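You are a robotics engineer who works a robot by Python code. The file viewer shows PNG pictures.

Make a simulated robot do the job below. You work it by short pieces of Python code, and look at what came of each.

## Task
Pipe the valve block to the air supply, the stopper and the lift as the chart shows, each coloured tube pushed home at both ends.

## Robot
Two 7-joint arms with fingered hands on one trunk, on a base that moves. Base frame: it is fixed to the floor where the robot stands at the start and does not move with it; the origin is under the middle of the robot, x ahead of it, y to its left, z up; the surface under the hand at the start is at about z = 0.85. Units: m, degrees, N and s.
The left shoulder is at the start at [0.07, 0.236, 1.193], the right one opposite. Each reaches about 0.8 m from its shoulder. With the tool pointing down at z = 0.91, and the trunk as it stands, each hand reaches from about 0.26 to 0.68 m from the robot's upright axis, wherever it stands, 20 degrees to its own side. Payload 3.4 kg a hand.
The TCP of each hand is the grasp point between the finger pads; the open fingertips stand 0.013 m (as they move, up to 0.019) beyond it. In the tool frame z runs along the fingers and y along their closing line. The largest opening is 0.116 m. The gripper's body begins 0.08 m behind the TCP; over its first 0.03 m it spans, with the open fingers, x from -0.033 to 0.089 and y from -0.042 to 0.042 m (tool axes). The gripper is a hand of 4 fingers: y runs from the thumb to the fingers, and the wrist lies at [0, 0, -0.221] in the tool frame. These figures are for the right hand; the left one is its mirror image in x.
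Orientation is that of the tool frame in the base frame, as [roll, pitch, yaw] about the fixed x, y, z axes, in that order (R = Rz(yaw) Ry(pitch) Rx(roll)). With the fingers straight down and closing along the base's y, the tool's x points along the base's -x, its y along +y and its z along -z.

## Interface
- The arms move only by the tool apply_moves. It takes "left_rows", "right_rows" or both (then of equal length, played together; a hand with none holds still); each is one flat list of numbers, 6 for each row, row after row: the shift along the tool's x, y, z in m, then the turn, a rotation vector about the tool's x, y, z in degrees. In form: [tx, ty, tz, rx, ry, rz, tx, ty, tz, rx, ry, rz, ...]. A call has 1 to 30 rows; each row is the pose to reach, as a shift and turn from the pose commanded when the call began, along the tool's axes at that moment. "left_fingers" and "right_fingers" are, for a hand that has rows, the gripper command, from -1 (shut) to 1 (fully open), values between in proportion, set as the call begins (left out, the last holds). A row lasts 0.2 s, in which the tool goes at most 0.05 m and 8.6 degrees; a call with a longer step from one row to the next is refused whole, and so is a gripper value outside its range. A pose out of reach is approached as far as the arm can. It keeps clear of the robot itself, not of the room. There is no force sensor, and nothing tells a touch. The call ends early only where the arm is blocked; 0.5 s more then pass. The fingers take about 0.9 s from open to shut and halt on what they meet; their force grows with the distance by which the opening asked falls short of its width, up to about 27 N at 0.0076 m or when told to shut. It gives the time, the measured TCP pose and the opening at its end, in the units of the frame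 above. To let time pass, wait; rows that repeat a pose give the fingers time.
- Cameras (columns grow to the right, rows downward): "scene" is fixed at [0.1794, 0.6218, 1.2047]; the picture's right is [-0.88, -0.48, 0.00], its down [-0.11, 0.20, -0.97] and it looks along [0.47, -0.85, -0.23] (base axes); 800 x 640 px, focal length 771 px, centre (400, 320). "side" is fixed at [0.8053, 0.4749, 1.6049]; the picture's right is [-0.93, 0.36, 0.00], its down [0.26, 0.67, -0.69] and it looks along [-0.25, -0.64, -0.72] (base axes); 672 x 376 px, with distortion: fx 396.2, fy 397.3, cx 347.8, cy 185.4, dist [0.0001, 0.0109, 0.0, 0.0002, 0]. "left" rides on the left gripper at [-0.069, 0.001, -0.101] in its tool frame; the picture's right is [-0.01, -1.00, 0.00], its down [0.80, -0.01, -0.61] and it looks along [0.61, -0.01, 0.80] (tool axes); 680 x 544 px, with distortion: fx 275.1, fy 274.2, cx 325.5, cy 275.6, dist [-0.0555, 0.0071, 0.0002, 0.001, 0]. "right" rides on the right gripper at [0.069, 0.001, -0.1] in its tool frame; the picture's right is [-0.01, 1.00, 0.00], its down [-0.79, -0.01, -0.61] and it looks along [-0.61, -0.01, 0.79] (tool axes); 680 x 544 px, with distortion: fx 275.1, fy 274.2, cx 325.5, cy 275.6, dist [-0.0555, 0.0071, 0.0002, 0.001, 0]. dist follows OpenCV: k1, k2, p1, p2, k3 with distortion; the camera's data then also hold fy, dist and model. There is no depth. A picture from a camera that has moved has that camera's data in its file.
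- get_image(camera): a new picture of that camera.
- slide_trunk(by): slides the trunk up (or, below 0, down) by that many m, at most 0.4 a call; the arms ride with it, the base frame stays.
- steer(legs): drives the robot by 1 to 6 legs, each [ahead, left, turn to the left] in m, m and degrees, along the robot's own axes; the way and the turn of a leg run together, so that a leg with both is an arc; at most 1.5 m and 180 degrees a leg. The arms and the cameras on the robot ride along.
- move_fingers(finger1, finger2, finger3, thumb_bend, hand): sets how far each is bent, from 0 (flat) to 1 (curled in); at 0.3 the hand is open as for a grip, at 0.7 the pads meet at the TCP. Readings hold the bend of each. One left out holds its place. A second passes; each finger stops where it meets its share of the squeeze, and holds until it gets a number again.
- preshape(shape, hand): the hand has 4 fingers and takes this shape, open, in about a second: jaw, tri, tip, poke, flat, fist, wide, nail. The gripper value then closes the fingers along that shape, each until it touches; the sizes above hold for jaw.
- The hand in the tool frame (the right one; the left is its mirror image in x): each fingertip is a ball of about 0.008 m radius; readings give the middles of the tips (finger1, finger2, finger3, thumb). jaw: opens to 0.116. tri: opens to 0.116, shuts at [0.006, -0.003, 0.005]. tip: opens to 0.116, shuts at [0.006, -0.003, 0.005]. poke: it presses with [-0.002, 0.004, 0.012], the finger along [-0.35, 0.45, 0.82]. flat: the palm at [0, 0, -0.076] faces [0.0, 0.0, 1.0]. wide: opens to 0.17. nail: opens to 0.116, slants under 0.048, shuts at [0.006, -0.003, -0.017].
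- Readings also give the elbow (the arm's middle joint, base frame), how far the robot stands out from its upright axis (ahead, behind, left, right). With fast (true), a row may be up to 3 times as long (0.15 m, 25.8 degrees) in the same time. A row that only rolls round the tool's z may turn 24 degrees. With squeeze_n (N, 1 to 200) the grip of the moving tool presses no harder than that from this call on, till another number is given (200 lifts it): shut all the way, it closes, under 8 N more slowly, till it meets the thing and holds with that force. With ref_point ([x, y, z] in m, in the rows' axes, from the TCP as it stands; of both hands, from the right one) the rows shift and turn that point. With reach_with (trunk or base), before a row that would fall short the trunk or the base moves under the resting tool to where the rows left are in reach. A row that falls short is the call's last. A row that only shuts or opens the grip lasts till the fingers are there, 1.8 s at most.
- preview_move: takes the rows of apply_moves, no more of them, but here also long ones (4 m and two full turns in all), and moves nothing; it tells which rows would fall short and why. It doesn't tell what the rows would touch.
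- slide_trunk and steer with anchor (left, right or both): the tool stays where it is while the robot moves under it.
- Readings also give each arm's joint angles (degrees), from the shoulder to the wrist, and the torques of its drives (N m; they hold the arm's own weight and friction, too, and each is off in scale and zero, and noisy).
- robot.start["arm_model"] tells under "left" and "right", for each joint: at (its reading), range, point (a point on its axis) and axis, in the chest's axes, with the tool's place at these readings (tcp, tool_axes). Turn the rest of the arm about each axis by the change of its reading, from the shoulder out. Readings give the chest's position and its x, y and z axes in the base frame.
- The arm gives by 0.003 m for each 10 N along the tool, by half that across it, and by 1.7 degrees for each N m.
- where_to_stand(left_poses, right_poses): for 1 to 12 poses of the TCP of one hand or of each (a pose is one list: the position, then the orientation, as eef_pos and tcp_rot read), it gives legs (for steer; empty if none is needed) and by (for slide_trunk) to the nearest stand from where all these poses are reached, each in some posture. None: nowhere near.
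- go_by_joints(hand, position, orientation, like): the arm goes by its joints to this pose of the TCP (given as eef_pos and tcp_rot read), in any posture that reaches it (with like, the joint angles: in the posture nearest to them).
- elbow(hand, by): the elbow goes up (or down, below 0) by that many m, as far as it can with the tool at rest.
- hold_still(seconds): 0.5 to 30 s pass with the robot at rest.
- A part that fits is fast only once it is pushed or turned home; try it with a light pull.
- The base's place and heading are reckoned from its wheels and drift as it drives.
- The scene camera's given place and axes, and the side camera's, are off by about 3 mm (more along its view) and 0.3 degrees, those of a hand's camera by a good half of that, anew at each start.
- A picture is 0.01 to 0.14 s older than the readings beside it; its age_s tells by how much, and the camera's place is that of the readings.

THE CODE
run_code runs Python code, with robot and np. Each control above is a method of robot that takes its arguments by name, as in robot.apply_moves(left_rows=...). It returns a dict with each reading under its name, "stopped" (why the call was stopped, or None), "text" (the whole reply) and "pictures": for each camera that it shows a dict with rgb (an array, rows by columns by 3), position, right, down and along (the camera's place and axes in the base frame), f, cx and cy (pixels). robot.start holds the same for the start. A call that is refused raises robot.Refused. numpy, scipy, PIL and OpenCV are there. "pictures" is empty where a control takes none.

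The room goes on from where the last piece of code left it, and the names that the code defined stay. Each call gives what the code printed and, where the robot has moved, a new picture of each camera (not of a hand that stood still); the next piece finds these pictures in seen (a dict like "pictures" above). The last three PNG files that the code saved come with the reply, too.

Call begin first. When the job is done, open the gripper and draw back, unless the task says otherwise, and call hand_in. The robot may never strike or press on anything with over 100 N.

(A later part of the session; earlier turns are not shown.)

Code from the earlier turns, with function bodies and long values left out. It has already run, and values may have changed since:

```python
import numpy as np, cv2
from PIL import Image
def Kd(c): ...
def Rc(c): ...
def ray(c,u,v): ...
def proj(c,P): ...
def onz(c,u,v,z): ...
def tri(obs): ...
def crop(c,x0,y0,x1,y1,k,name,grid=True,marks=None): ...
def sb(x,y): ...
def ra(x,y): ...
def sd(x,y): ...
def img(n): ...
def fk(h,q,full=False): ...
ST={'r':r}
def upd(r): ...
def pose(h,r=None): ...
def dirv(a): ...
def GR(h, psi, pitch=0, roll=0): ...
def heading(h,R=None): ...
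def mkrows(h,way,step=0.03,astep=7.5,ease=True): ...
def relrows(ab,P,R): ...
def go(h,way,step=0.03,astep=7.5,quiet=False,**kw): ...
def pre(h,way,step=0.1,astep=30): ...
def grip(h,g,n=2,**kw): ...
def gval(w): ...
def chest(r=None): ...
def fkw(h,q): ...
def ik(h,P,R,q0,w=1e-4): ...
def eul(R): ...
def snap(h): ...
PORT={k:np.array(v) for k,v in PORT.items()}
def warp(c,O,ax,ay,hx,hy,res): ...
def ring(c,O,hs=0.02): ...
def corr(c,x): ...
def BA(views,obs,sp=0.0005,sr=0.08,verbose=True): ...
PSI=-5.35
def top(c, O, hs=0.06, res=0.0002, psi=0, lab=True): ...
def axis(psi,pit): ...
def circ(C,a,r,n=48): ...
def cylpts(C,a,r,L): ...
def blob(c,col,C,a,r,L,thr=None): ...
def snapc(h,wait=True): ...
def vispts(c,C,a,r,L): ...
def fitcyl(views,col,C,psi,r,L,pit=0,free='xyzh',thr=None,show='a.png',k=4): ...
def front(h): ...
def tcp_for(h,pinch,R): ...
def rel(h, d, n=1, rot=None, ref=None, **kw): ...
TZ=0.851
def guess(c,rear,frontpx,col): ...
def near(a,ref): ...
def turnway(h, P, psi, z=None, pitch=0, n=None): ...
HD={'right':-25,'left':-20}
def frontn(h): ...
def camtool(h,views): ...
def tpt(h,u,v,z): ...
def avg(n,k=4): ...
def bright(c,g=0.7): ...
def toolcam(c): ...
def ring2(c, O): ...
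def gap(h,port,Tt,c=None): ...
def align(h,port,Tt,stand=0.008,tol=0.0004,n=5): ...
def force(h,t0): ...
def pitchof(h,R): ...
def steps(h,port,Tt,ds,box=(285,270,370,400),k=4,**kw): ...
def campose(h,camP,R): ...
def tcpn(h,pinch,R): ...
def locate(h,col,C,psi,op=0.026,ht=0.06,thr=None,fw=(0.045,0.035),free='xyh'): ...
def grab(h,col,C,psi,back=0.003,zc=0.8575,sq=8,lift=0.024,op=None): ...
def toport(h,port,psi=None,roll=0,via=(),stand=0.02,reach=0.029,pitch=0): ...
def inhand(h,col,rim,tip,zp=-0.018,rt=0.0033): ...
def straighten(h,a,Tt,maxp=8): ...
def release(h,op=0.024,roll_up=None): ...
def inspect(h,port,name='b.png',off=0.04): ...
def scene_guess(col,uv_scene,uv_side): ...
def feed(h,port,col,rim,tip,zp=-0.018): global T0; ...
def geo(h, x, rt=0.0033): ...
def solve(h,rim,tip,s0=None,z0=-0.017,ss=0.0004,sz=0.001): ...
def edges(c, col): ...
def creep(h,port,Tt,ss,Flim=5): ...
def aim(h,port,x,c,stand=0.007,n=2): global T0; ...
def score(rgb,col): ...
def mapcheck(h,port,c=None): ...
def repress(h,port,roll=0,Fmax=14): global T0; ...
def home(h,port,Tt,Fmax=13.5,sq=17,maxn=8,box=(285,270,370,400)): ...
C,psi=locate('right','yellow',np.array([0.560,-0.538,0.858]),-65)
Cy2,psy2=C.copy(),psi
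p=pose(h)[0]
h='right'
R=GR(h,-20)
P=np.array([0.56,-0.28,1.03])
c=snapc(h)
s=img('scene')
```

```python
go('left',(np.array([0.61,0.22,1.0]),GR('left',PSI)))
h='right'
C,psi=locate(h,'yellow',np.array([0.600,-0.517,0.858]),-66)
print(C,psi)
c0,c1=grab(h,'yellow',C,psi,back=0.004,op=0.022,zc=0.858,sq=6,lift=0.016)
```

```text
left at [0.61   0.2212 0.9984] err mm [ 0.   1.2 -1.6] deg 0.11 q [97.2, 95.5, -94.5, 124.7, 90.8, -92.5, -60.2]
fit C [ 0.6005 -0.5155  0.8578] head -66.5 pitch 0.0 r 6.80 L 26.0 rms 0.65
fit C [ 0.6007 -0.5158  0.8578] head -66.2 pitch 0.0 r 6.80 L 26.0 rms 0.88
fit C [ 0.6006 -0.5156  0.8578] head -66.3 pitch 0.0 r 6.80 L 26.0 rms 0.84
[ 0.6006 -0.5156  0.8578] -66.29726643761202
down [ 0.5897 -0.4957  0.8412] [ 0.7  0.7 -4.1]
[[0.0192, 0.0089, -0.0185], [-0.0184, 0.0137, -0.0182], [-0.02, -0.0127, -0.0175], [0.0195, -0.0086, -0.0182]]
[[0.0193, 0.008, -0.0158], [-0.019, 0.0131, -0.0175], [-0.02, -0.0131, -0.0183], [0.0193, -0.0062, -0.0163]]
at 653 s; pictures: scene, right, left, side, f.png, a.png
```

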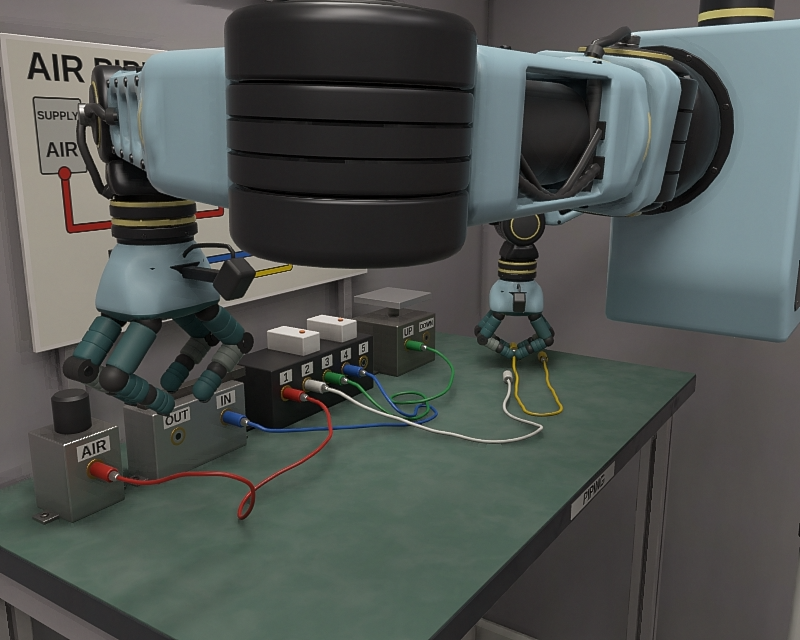

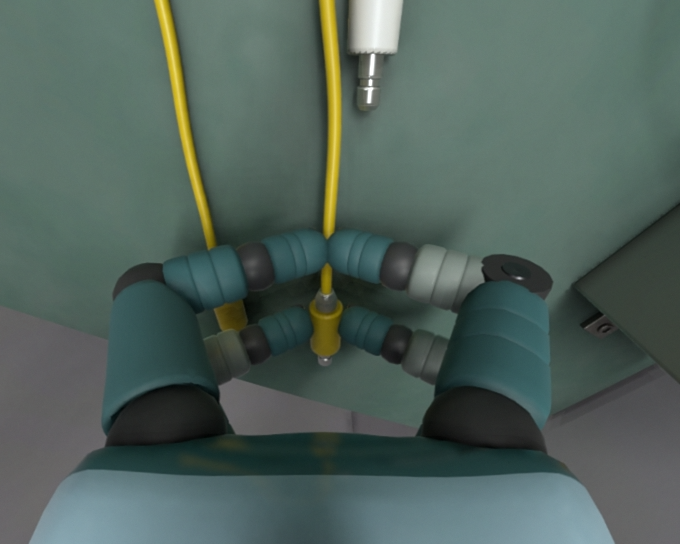

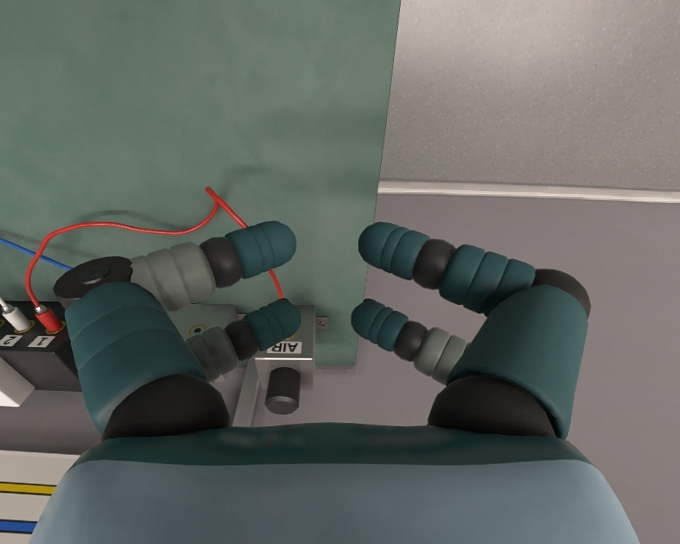

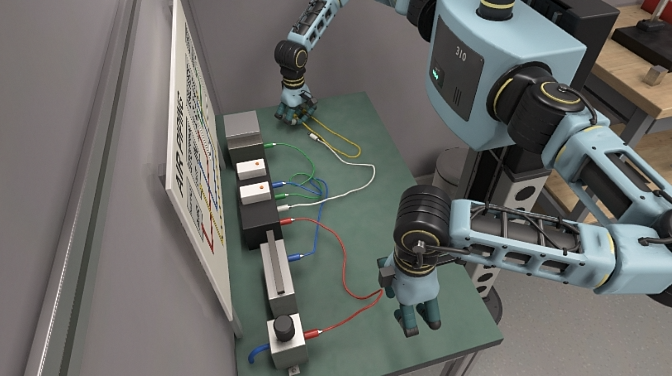

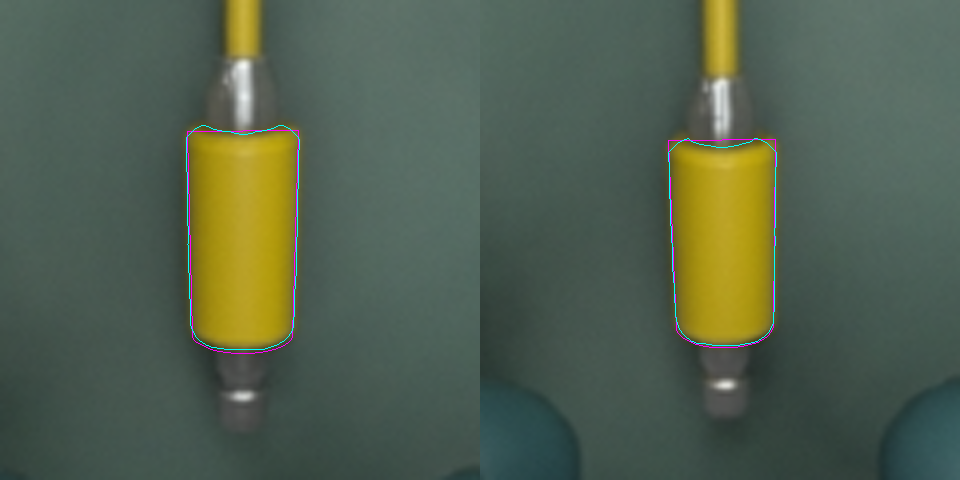

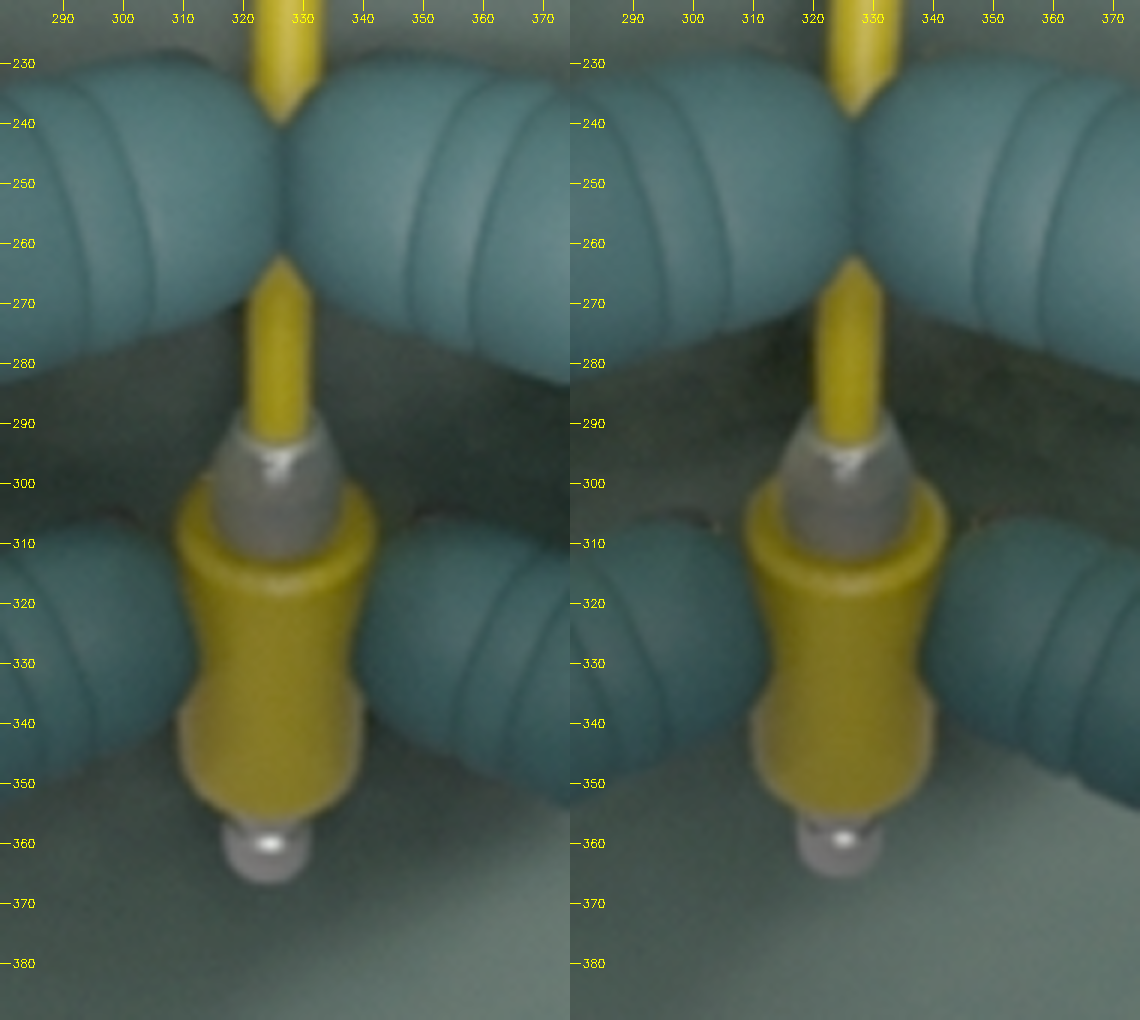

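```python
h='right'
for Pv,pv in [((0.570,-0.465,0.93),-64),((0.59,-0.39,0.99),-38),((0.605,-0.30,1.0),-5),((0.59,-0.19,0.99),28),((0.545,-0.11,0.94),42)]:
    r=go(h,turnway(h,np.array(Pv),pv),step=0.015,astep=6,quiet=True)
print(pose(h)[0],r['right_joint angles'],r['right_fingertips'])
```

```text
[ 0.5486 -0.1095  0.9387] [97.7, 6.6, -104.4, 107.5, 93.1, -75.4, -38.3] [[0.0193, 0.008, -0.0158], [-0.019, 0.0119, -0.0178], [-0.0185, -0.0127, -0.0176], [0.0193, -0.0062, -0.0163]]
at 663 s; pictures: scene, right, side
```

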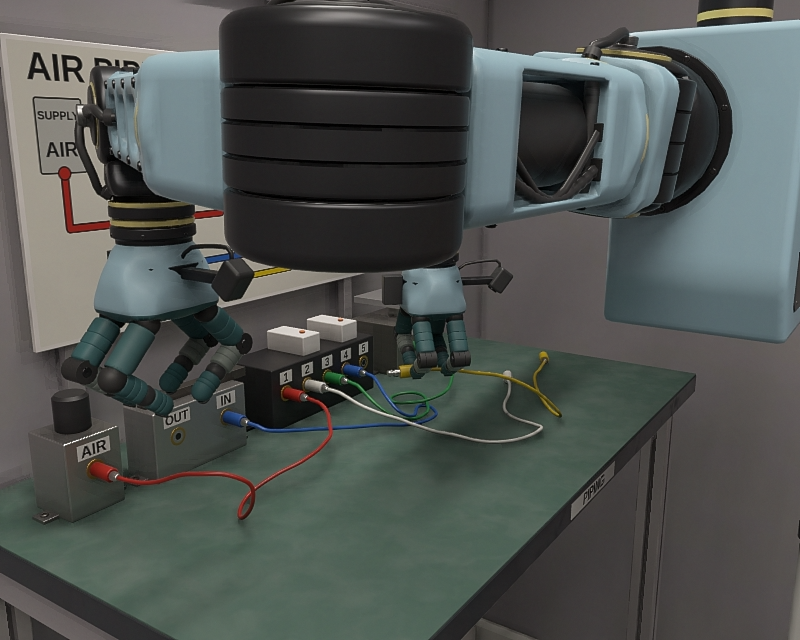

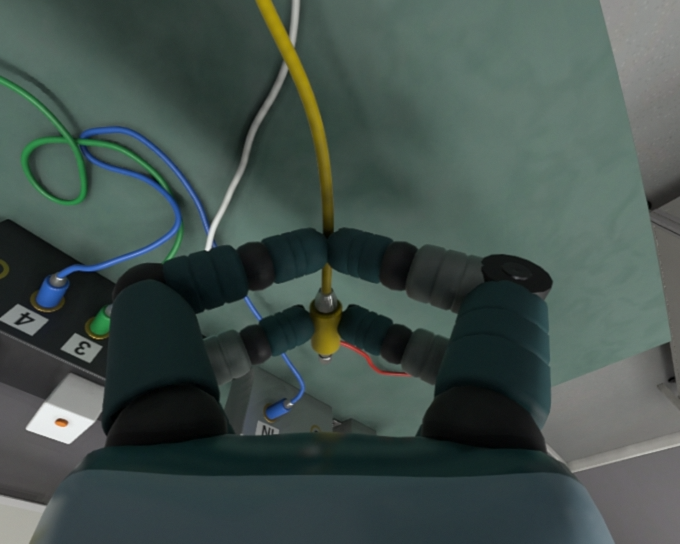

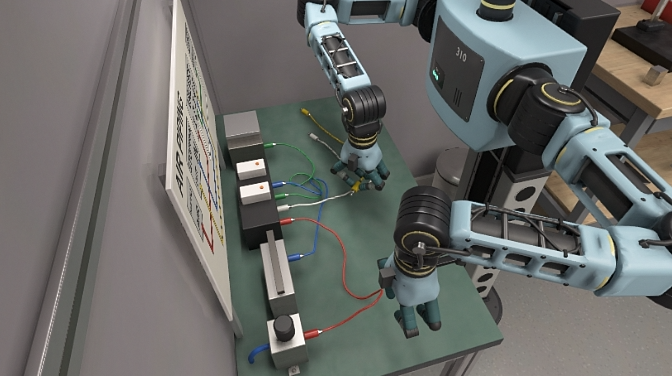

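```python
h='right'
go(h,turnway(h,np.array([0.535,-0.095,0.87]),46),step=0.015)
upd(robot.hold_still(seconds=0.5));t0=np.array(ST['r'][h+'_joint torques'])
R=GR(h,46)
go(h,(np.array([0.535,-0.095,0.8425]),R),step=0.005);print(force(h,t0))
grip(h,gval(0.024),n=3,squeeze_n=200)
c=snapc(h);crop(bright(c),240,200,420,400,4,'a.png')
rel(h,[0,0,0.06],n=4)
c=snapc(h)
```

```text
right at [ 0.5327 -0.0951  0.8687] err mm [-2.3 -0.1 -1.3] deg 0.22 q [91.8, 1.5, -111.5, 104.4, 86.0, -68.5, -38.8]
right at [ 0.536  -0.096   0.8433] err mm [ 1.  -1.   0.8] deg 0.10 q [88.8, 0.5, -113.9, 101.4, 83.7, -66.6, -39.6]
[-0.2258  0.0216 -1.1073]
at 671 s; pictures: scene, right, side, a.png
```

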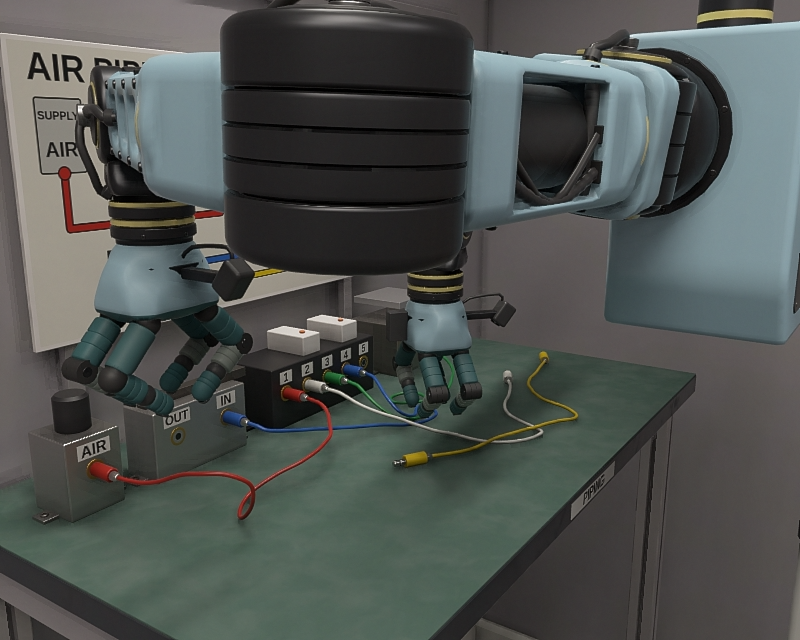

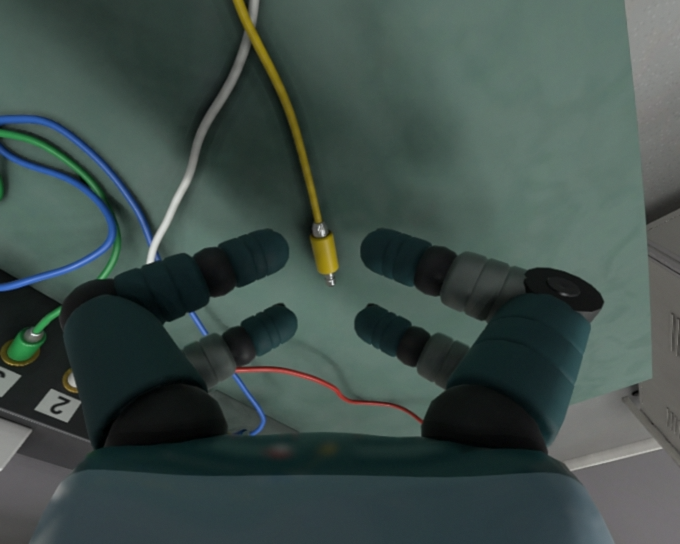

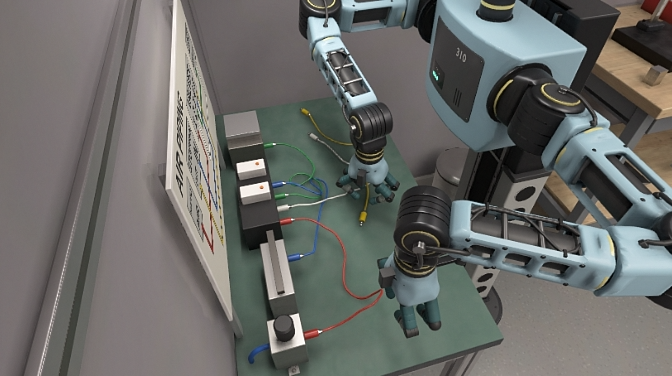

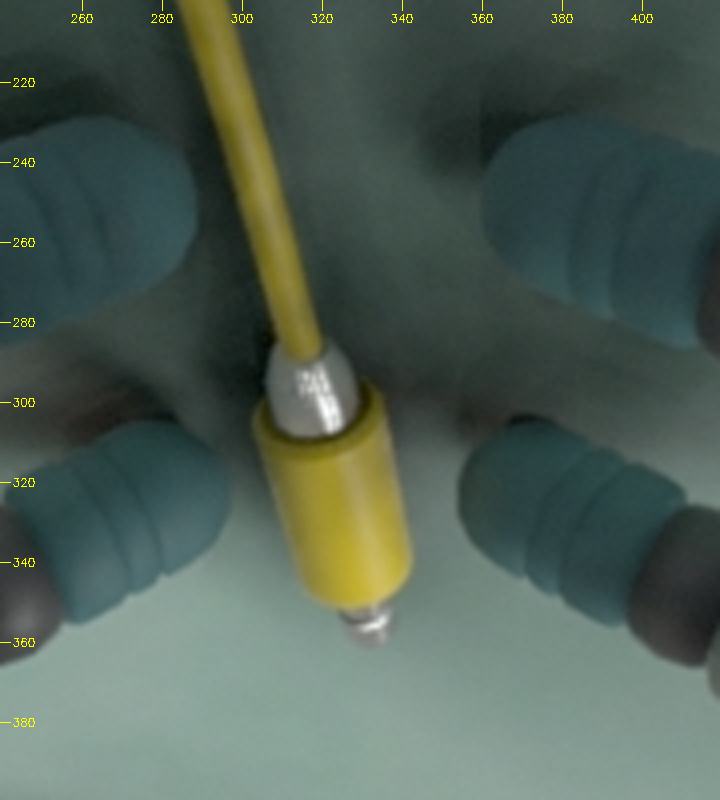

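```python
h='right'
go(h,turnway(h,np.array([0.56,-0.2,0.97]),10),quiet=True)
go(h,turnway(h,np.array([0.565,-0.48,0.95]),-66),quiet=True)
C,psi=locate(h,'yellow',Cy2,psy2)
print(C,psi)
assert np.linalg.norm(C-Cy2)<0.02
c0,c1=grab(h,'yellow',C,psi,back=0.004,op=0.022,zc=0.858,sq=6)
Image.open('a.png').save('g.png')
ft=np.array(ST['r'][h+'_fingertips'])
if ft[1,1]-ft[2,1]>0.022:
    c=toport(h,'V5',roll=13,via=[(np.array([0.565,-0.47,0.93]),-60),(np.array([0.605,-0.385,0.97]),-36),(np.array([0.635,-0.285,0.94]),-10)],reach=0.031,stand=0.014)
```

```text
fit C [ 0.5545 -0.5363  0.8578] head -66.7 pitch 0.0 r 6.80 L 26.0 rms 0.87
fit C [ 0.5538 -0.5377  0.8578] head -66.6 pitch 0.0 r 6.80 L 26.0 rms 0.67
fit C [ 0.5542 -0.5371  0.8578] head -67.8 pitch 0.0 r 6.80 L 26.0 rms 1.33
[ 0.5542 -0.5371  0.8578] -67.75059147620078
down [ 0.5458 -0.5159  0.8412] [ 0.8  0.4 -3.4]
[[0.0197, 0.0085, -0.017], [-0.0195, 0.0139, -0.0167], [-0.0193, -0.0137, -0.0177], [0.0192, -0.0085, -0.0169]]
[[0.0191, 0.0084, -0.016], [-0.0193, 0.0123, -0.0174], [-0.0193, -0.0125, -0.0178], [0.0198, -0.0052, -0.0166]]
right at [ 0.6671 -0.2554  0.8772] err mm [ 0.945  -0.068  -1.3231] deg 0.25 q [89.9, 36.0, -108.8, 99.4, 93.6, -60.0, -29.7]
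[[0.0191, 0.0084, -0.016], [-0.0197, 0.0118, -0.0174], [-0.0195, -0.0123, -0.0182], [0.0198, -0.0052, -0.0166]]
at 695 s; pictures: scene, right, side, f.png, g.png, a.png
```

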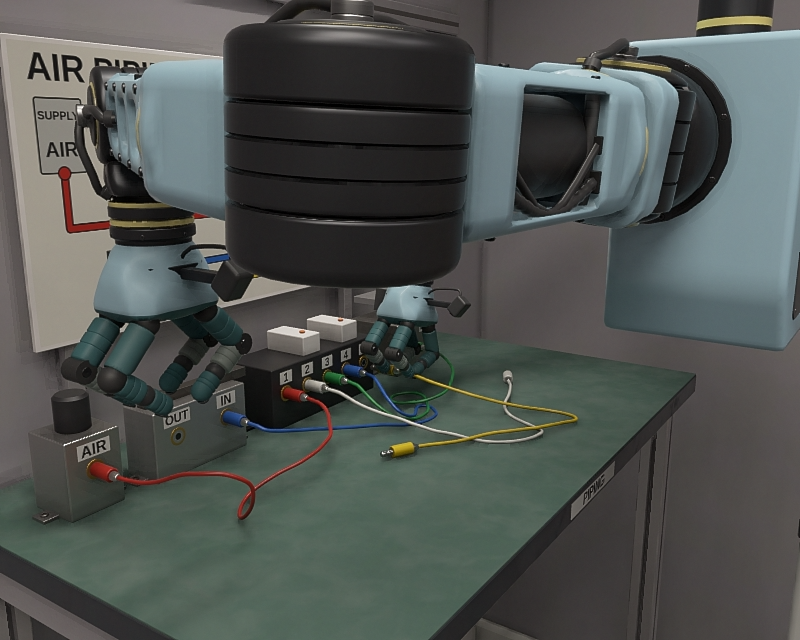

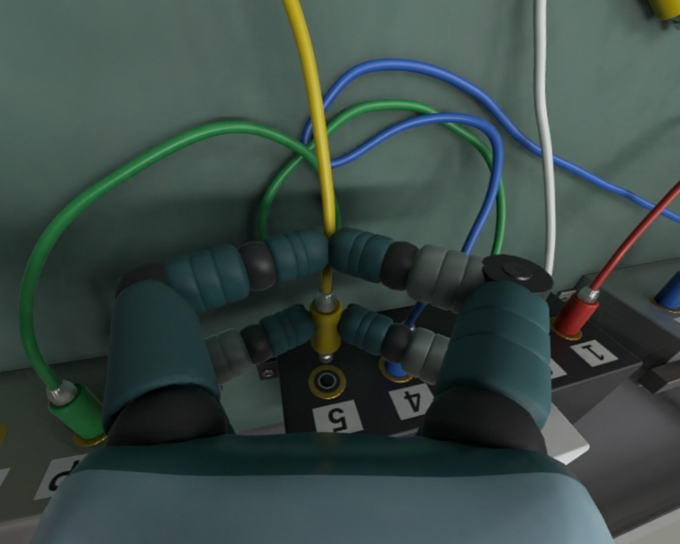

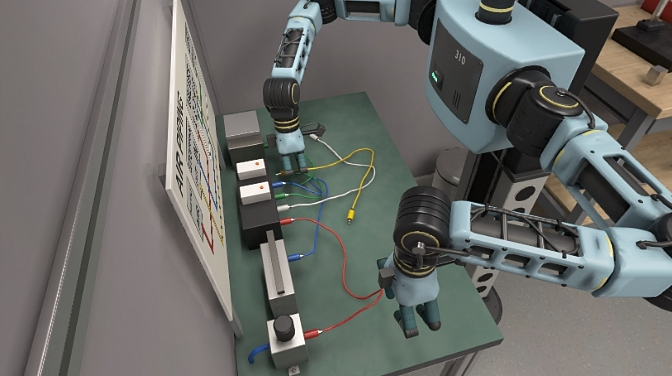

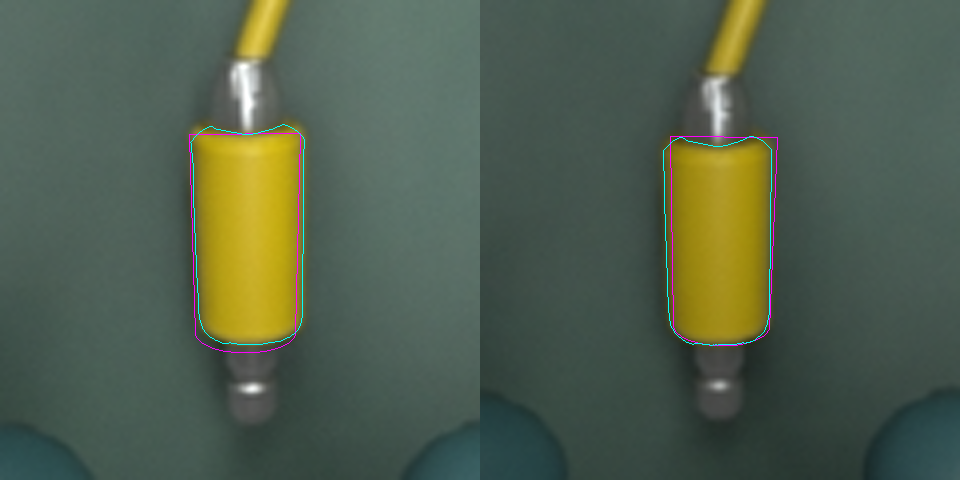

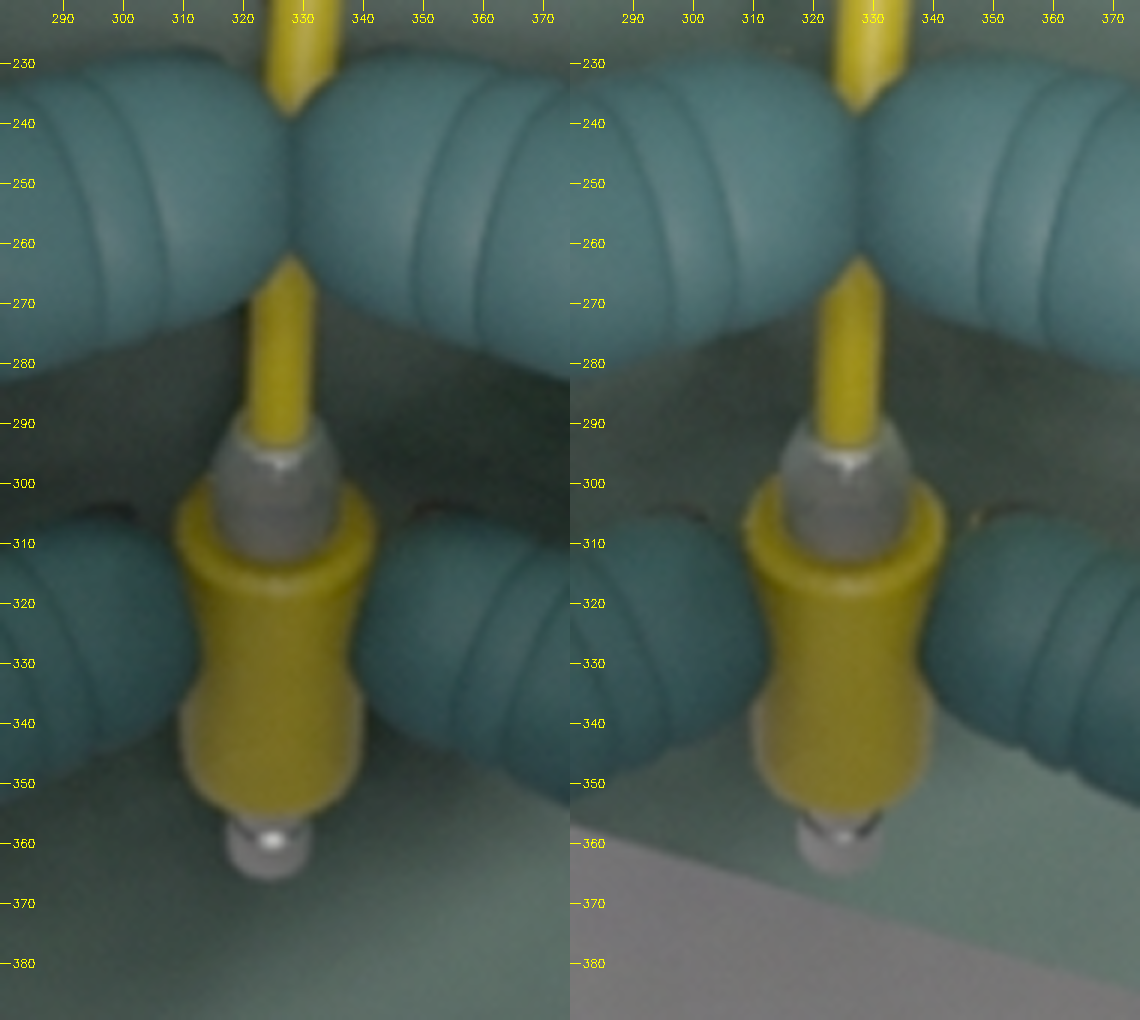

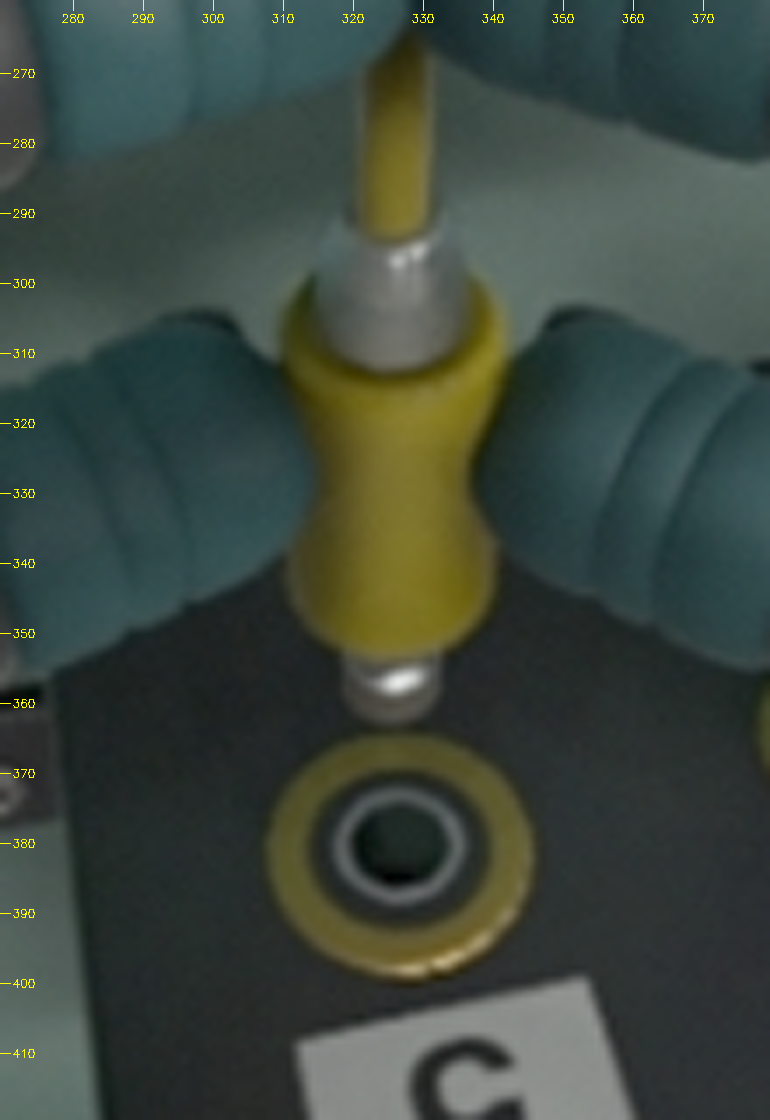

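```python
x0=solve(h,(325.7,317.5),(324.3,359.3),z0=-0.0167,sz=1e-5)
x1=solve(h,(325.8,316.6),(325.6,356.4),s0=x0[0],z0=-0.016)
Tt,c=aim(h,'V5',x1,c)
```

```text
s 9.8 z -16.7 pitch -0.2 side -1.4 tip [-0.0459 -0.0006 -0.0166] front px [324.6211 356.4496]
s 9.8 z -15.8 pitch -1.8 side -0.4 tip [-0.0459  0.0001 -0.0149] front px [325.6366 354.1478]
V5: port-tipball n 16.5 l -0.2 z 3.8 | ring vs map l 0.2 z 0.9 (score 0.95) head -5.3
turn [-0.1938 -2.069  -0.1584]
V5: port-tipball n 8.4 l -0.5 z -0.4 | ring vs map l 0.5 z -0.9 (score 0.95) head -5.2
at 697 s; pictures: scene, right, side, a.png
```

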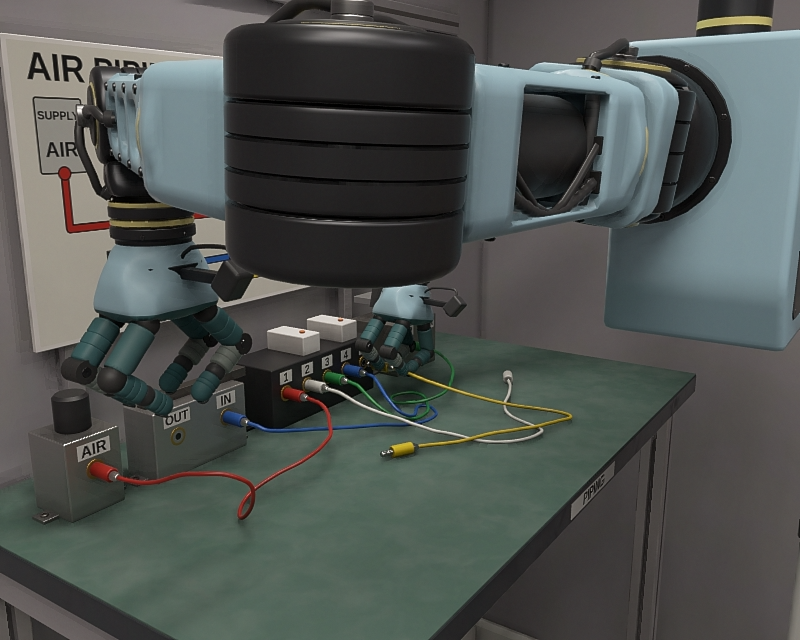

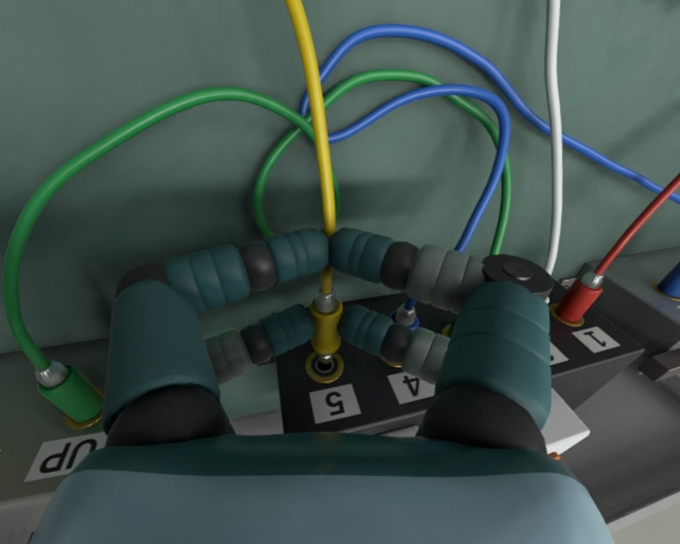

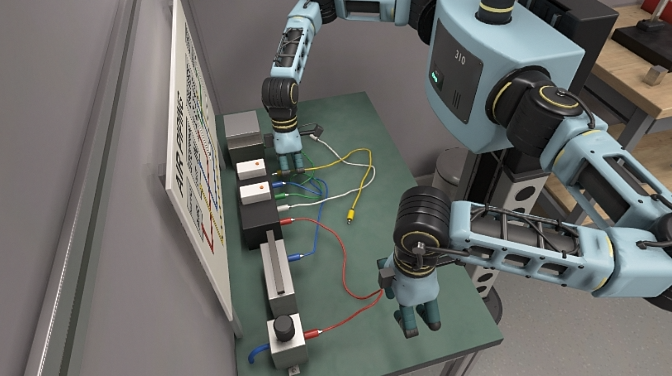

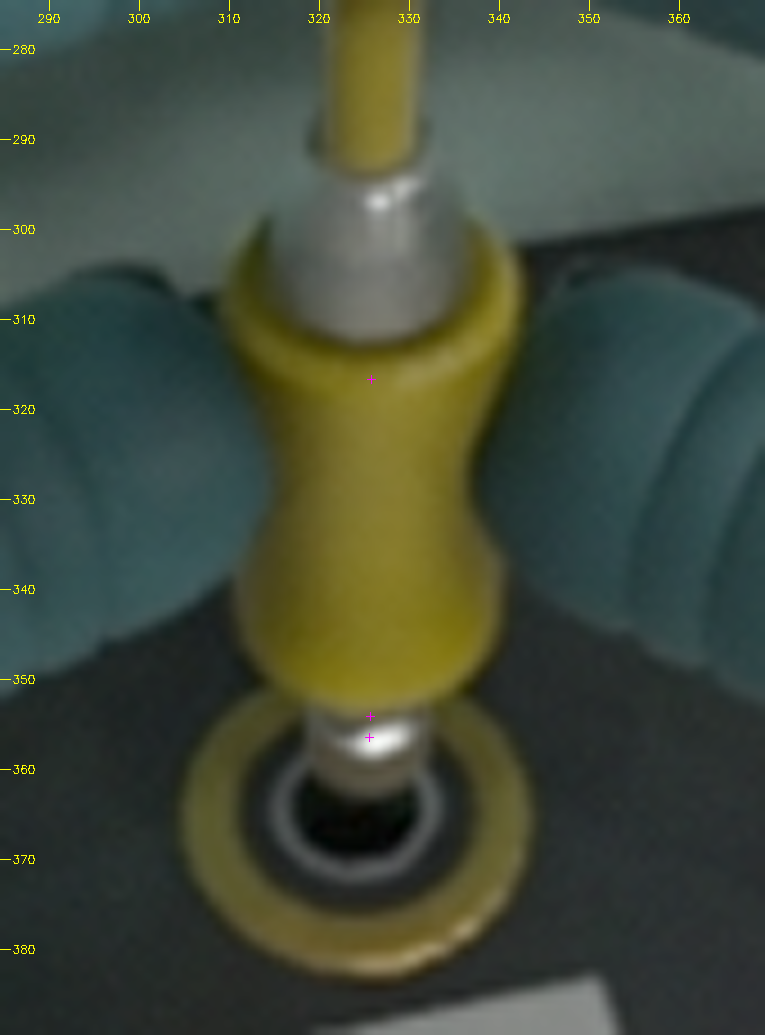

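```python
creep(h,'V5',Tt,[0.003]*4,Flim=4.5)
```

```text
V5: port-tipball n 8.4 l -0.4 z -0.4 | ring vs map l 0.5 z -0.9 (score 0.95) head -5.2
V5: port-tipball n 5.7 l -0.2 z -0.9 | ring vs map l -0.4 z -0.5 (score 0.95) head -5.3
   F [-0.1 -0.2  0.3] [[-0.0197, 0.0118, -0.0174], [-0.0195, -0.0123, -0.0182]]
V5: port-tipball n 2.3 l -0.1 z 0.3 | ring vs map l -0.4 z 0.5 (score 0.95) head -5.3
   F [0.  0.1 0. ] [[-0.0197, 0.0118, -0.0174], [-0.0195, -0.0123, -0.0182]]
V5: port-tipball n -0.5 l 0.1 z 0.1 | ring vs map l 0.2 z 0.7 (score 0.94) head -5.2
   F [ 1.9 -0.4  0.6] [[-0.0197, 0.0118, -0.0174], [-0.0195, -0.0123, -0.0182]]
V5: port-tipball n -4.3 l 0.1 z 0.9 | ring vs map l -0.8 z 2.0 (score 0.89) head -5.4
   F [ 2.  -0.4  0.5] [[-0.0197, 0.0118, -0.0174], [-0.0195, -0.0123, -0.0182]]
at 702 s; pictures: scene, right, side, a.png
```

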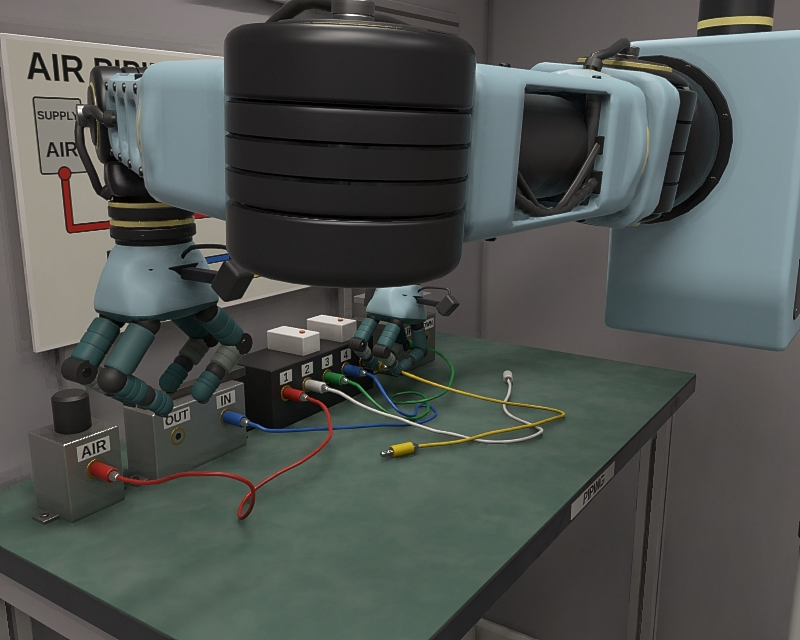

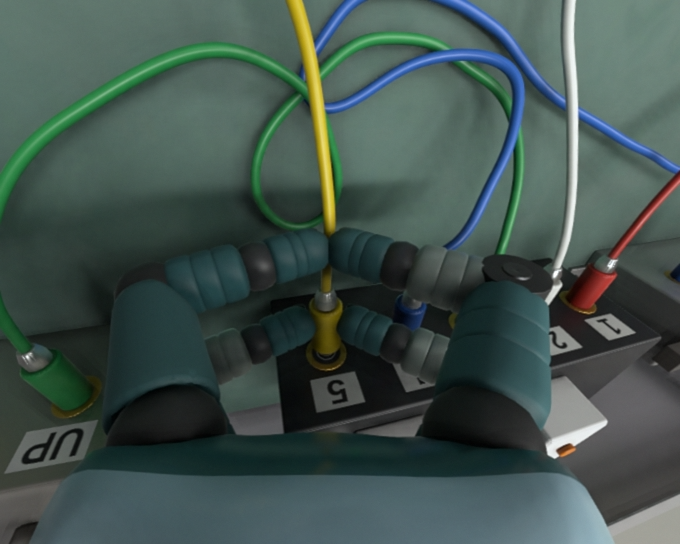

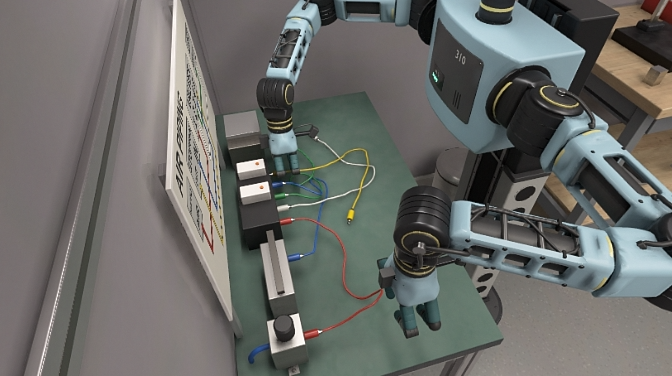

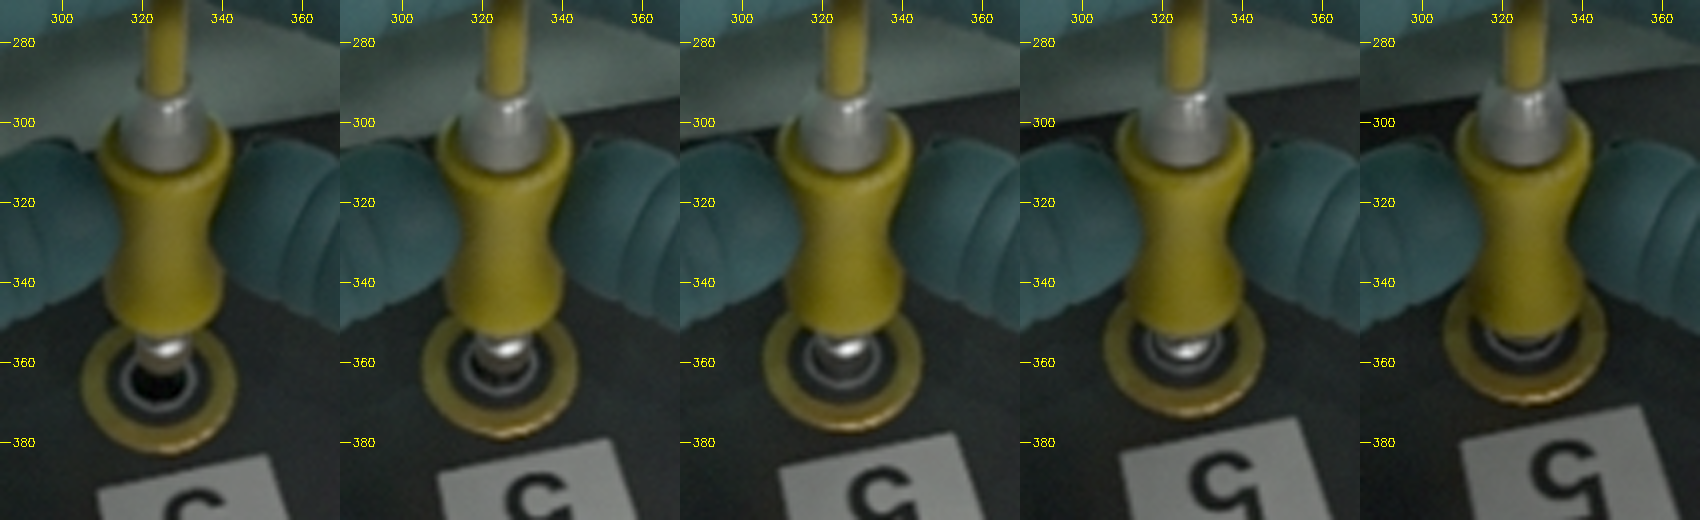

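```python
home(h,'V5',Tt)
```

```text
depth 5.3 F [4.5 0.1 0.7] [[-0.0189, 0.0113, -0.018], [-0.0193, -0.0115, -0.0187]]
depth 7.2 F [ 7.2 -0.7  0.5] [[-0.0189, 0.0113, -0.018], [-0.0193, -0.0115, -0.0187]]
depth 12.1 F [ 6.7 -0.1  0.2] [[-0.0189, 0.0113, -0.018], [-0.0193, -0.0115, -0.0187]]
depth 12.1 F [10.2 -0.2  0.9] [[-0.0189, 0.0113, -0.018], [-0.0193, -0.0115, -0.0187]]
depth 12.6 F [14.2 -0.5  1.5] [[-0.0189, 0.0113, -0.018], [-0.0193, -0.0115, -0.0187]]
unloaded depth 12.0 [ 4.2  0.8 -0.7]
at 709 s; pictures: scene, right, side, a.png
```

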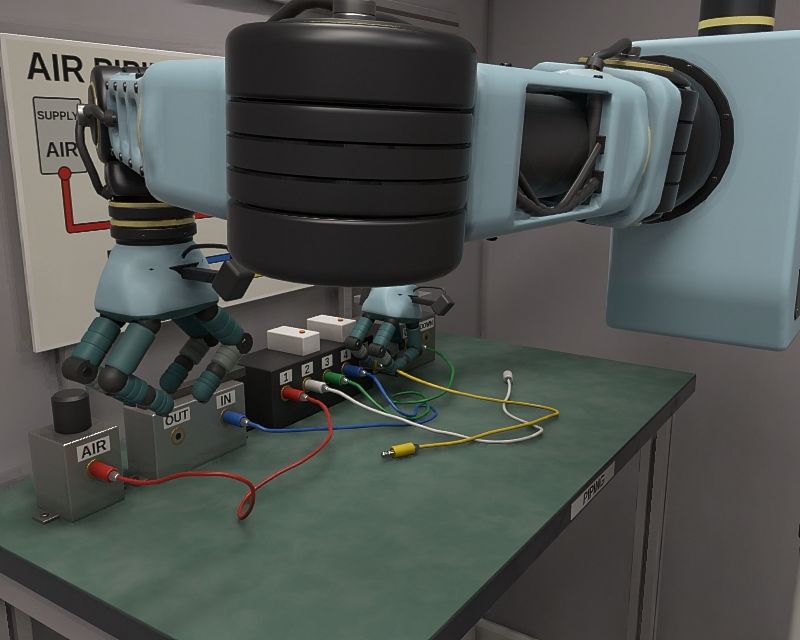

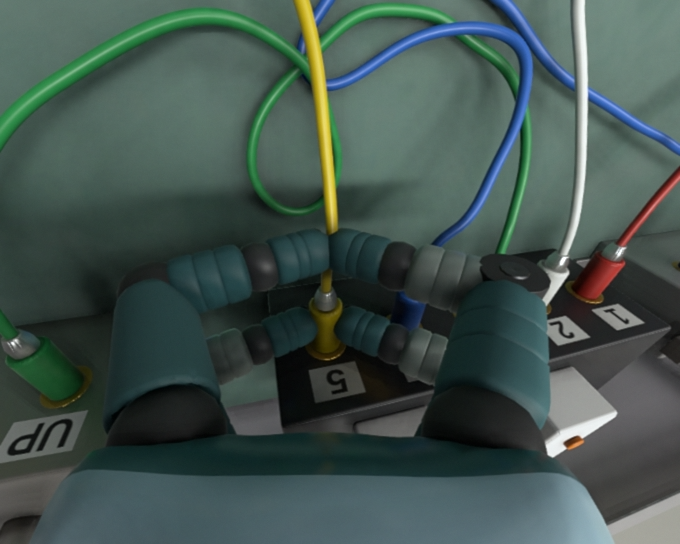

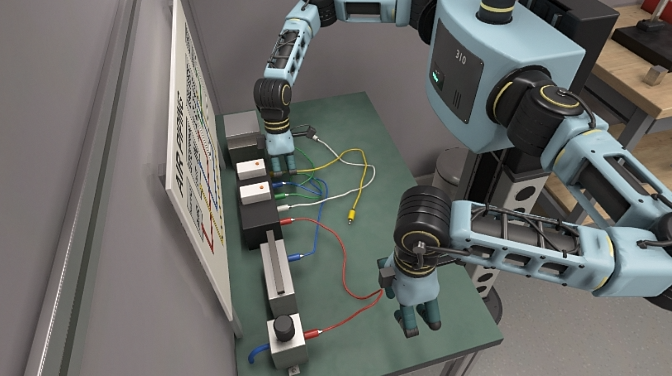

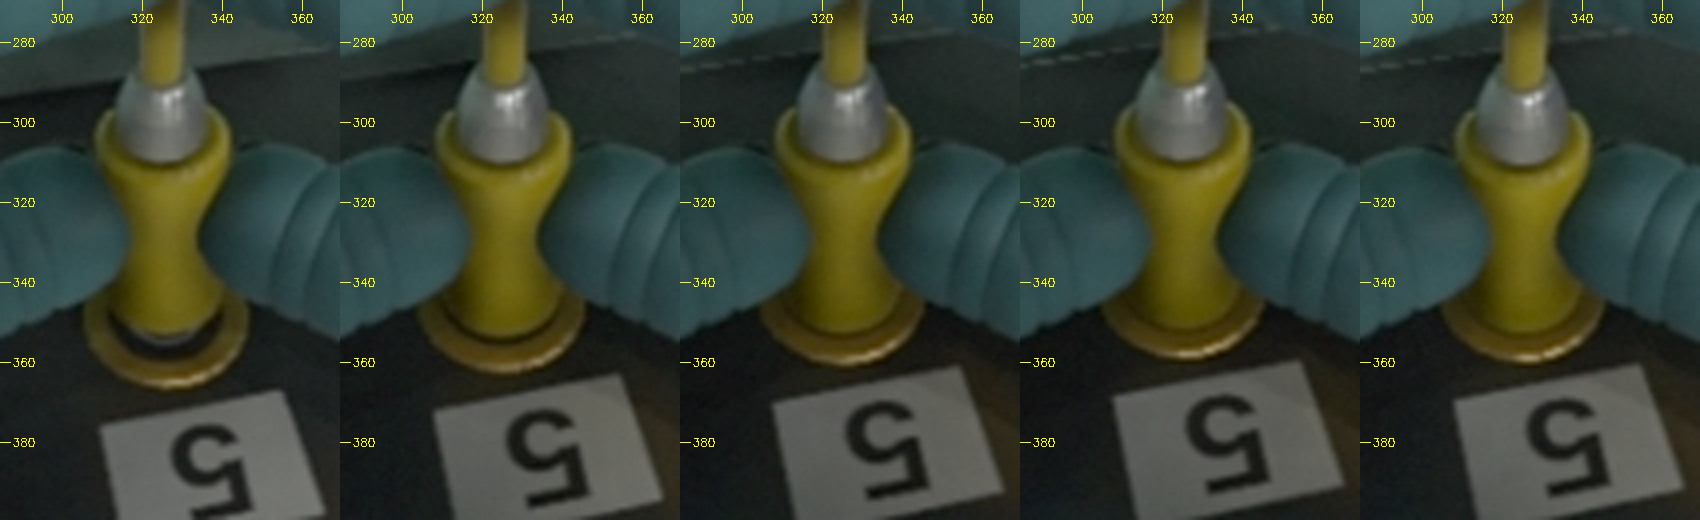

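```python
release(h,op=0.021,roll_up=-pose(h)[1][:,2])
w1=inspect(h,'V5',name=None);w2=inspect(h,'V4',name=None)
Image.fromarray(np.hstack([w2,w1])).save('b.png')
```

```text
at 716 s; pictures: scene, right, side, b.png
```

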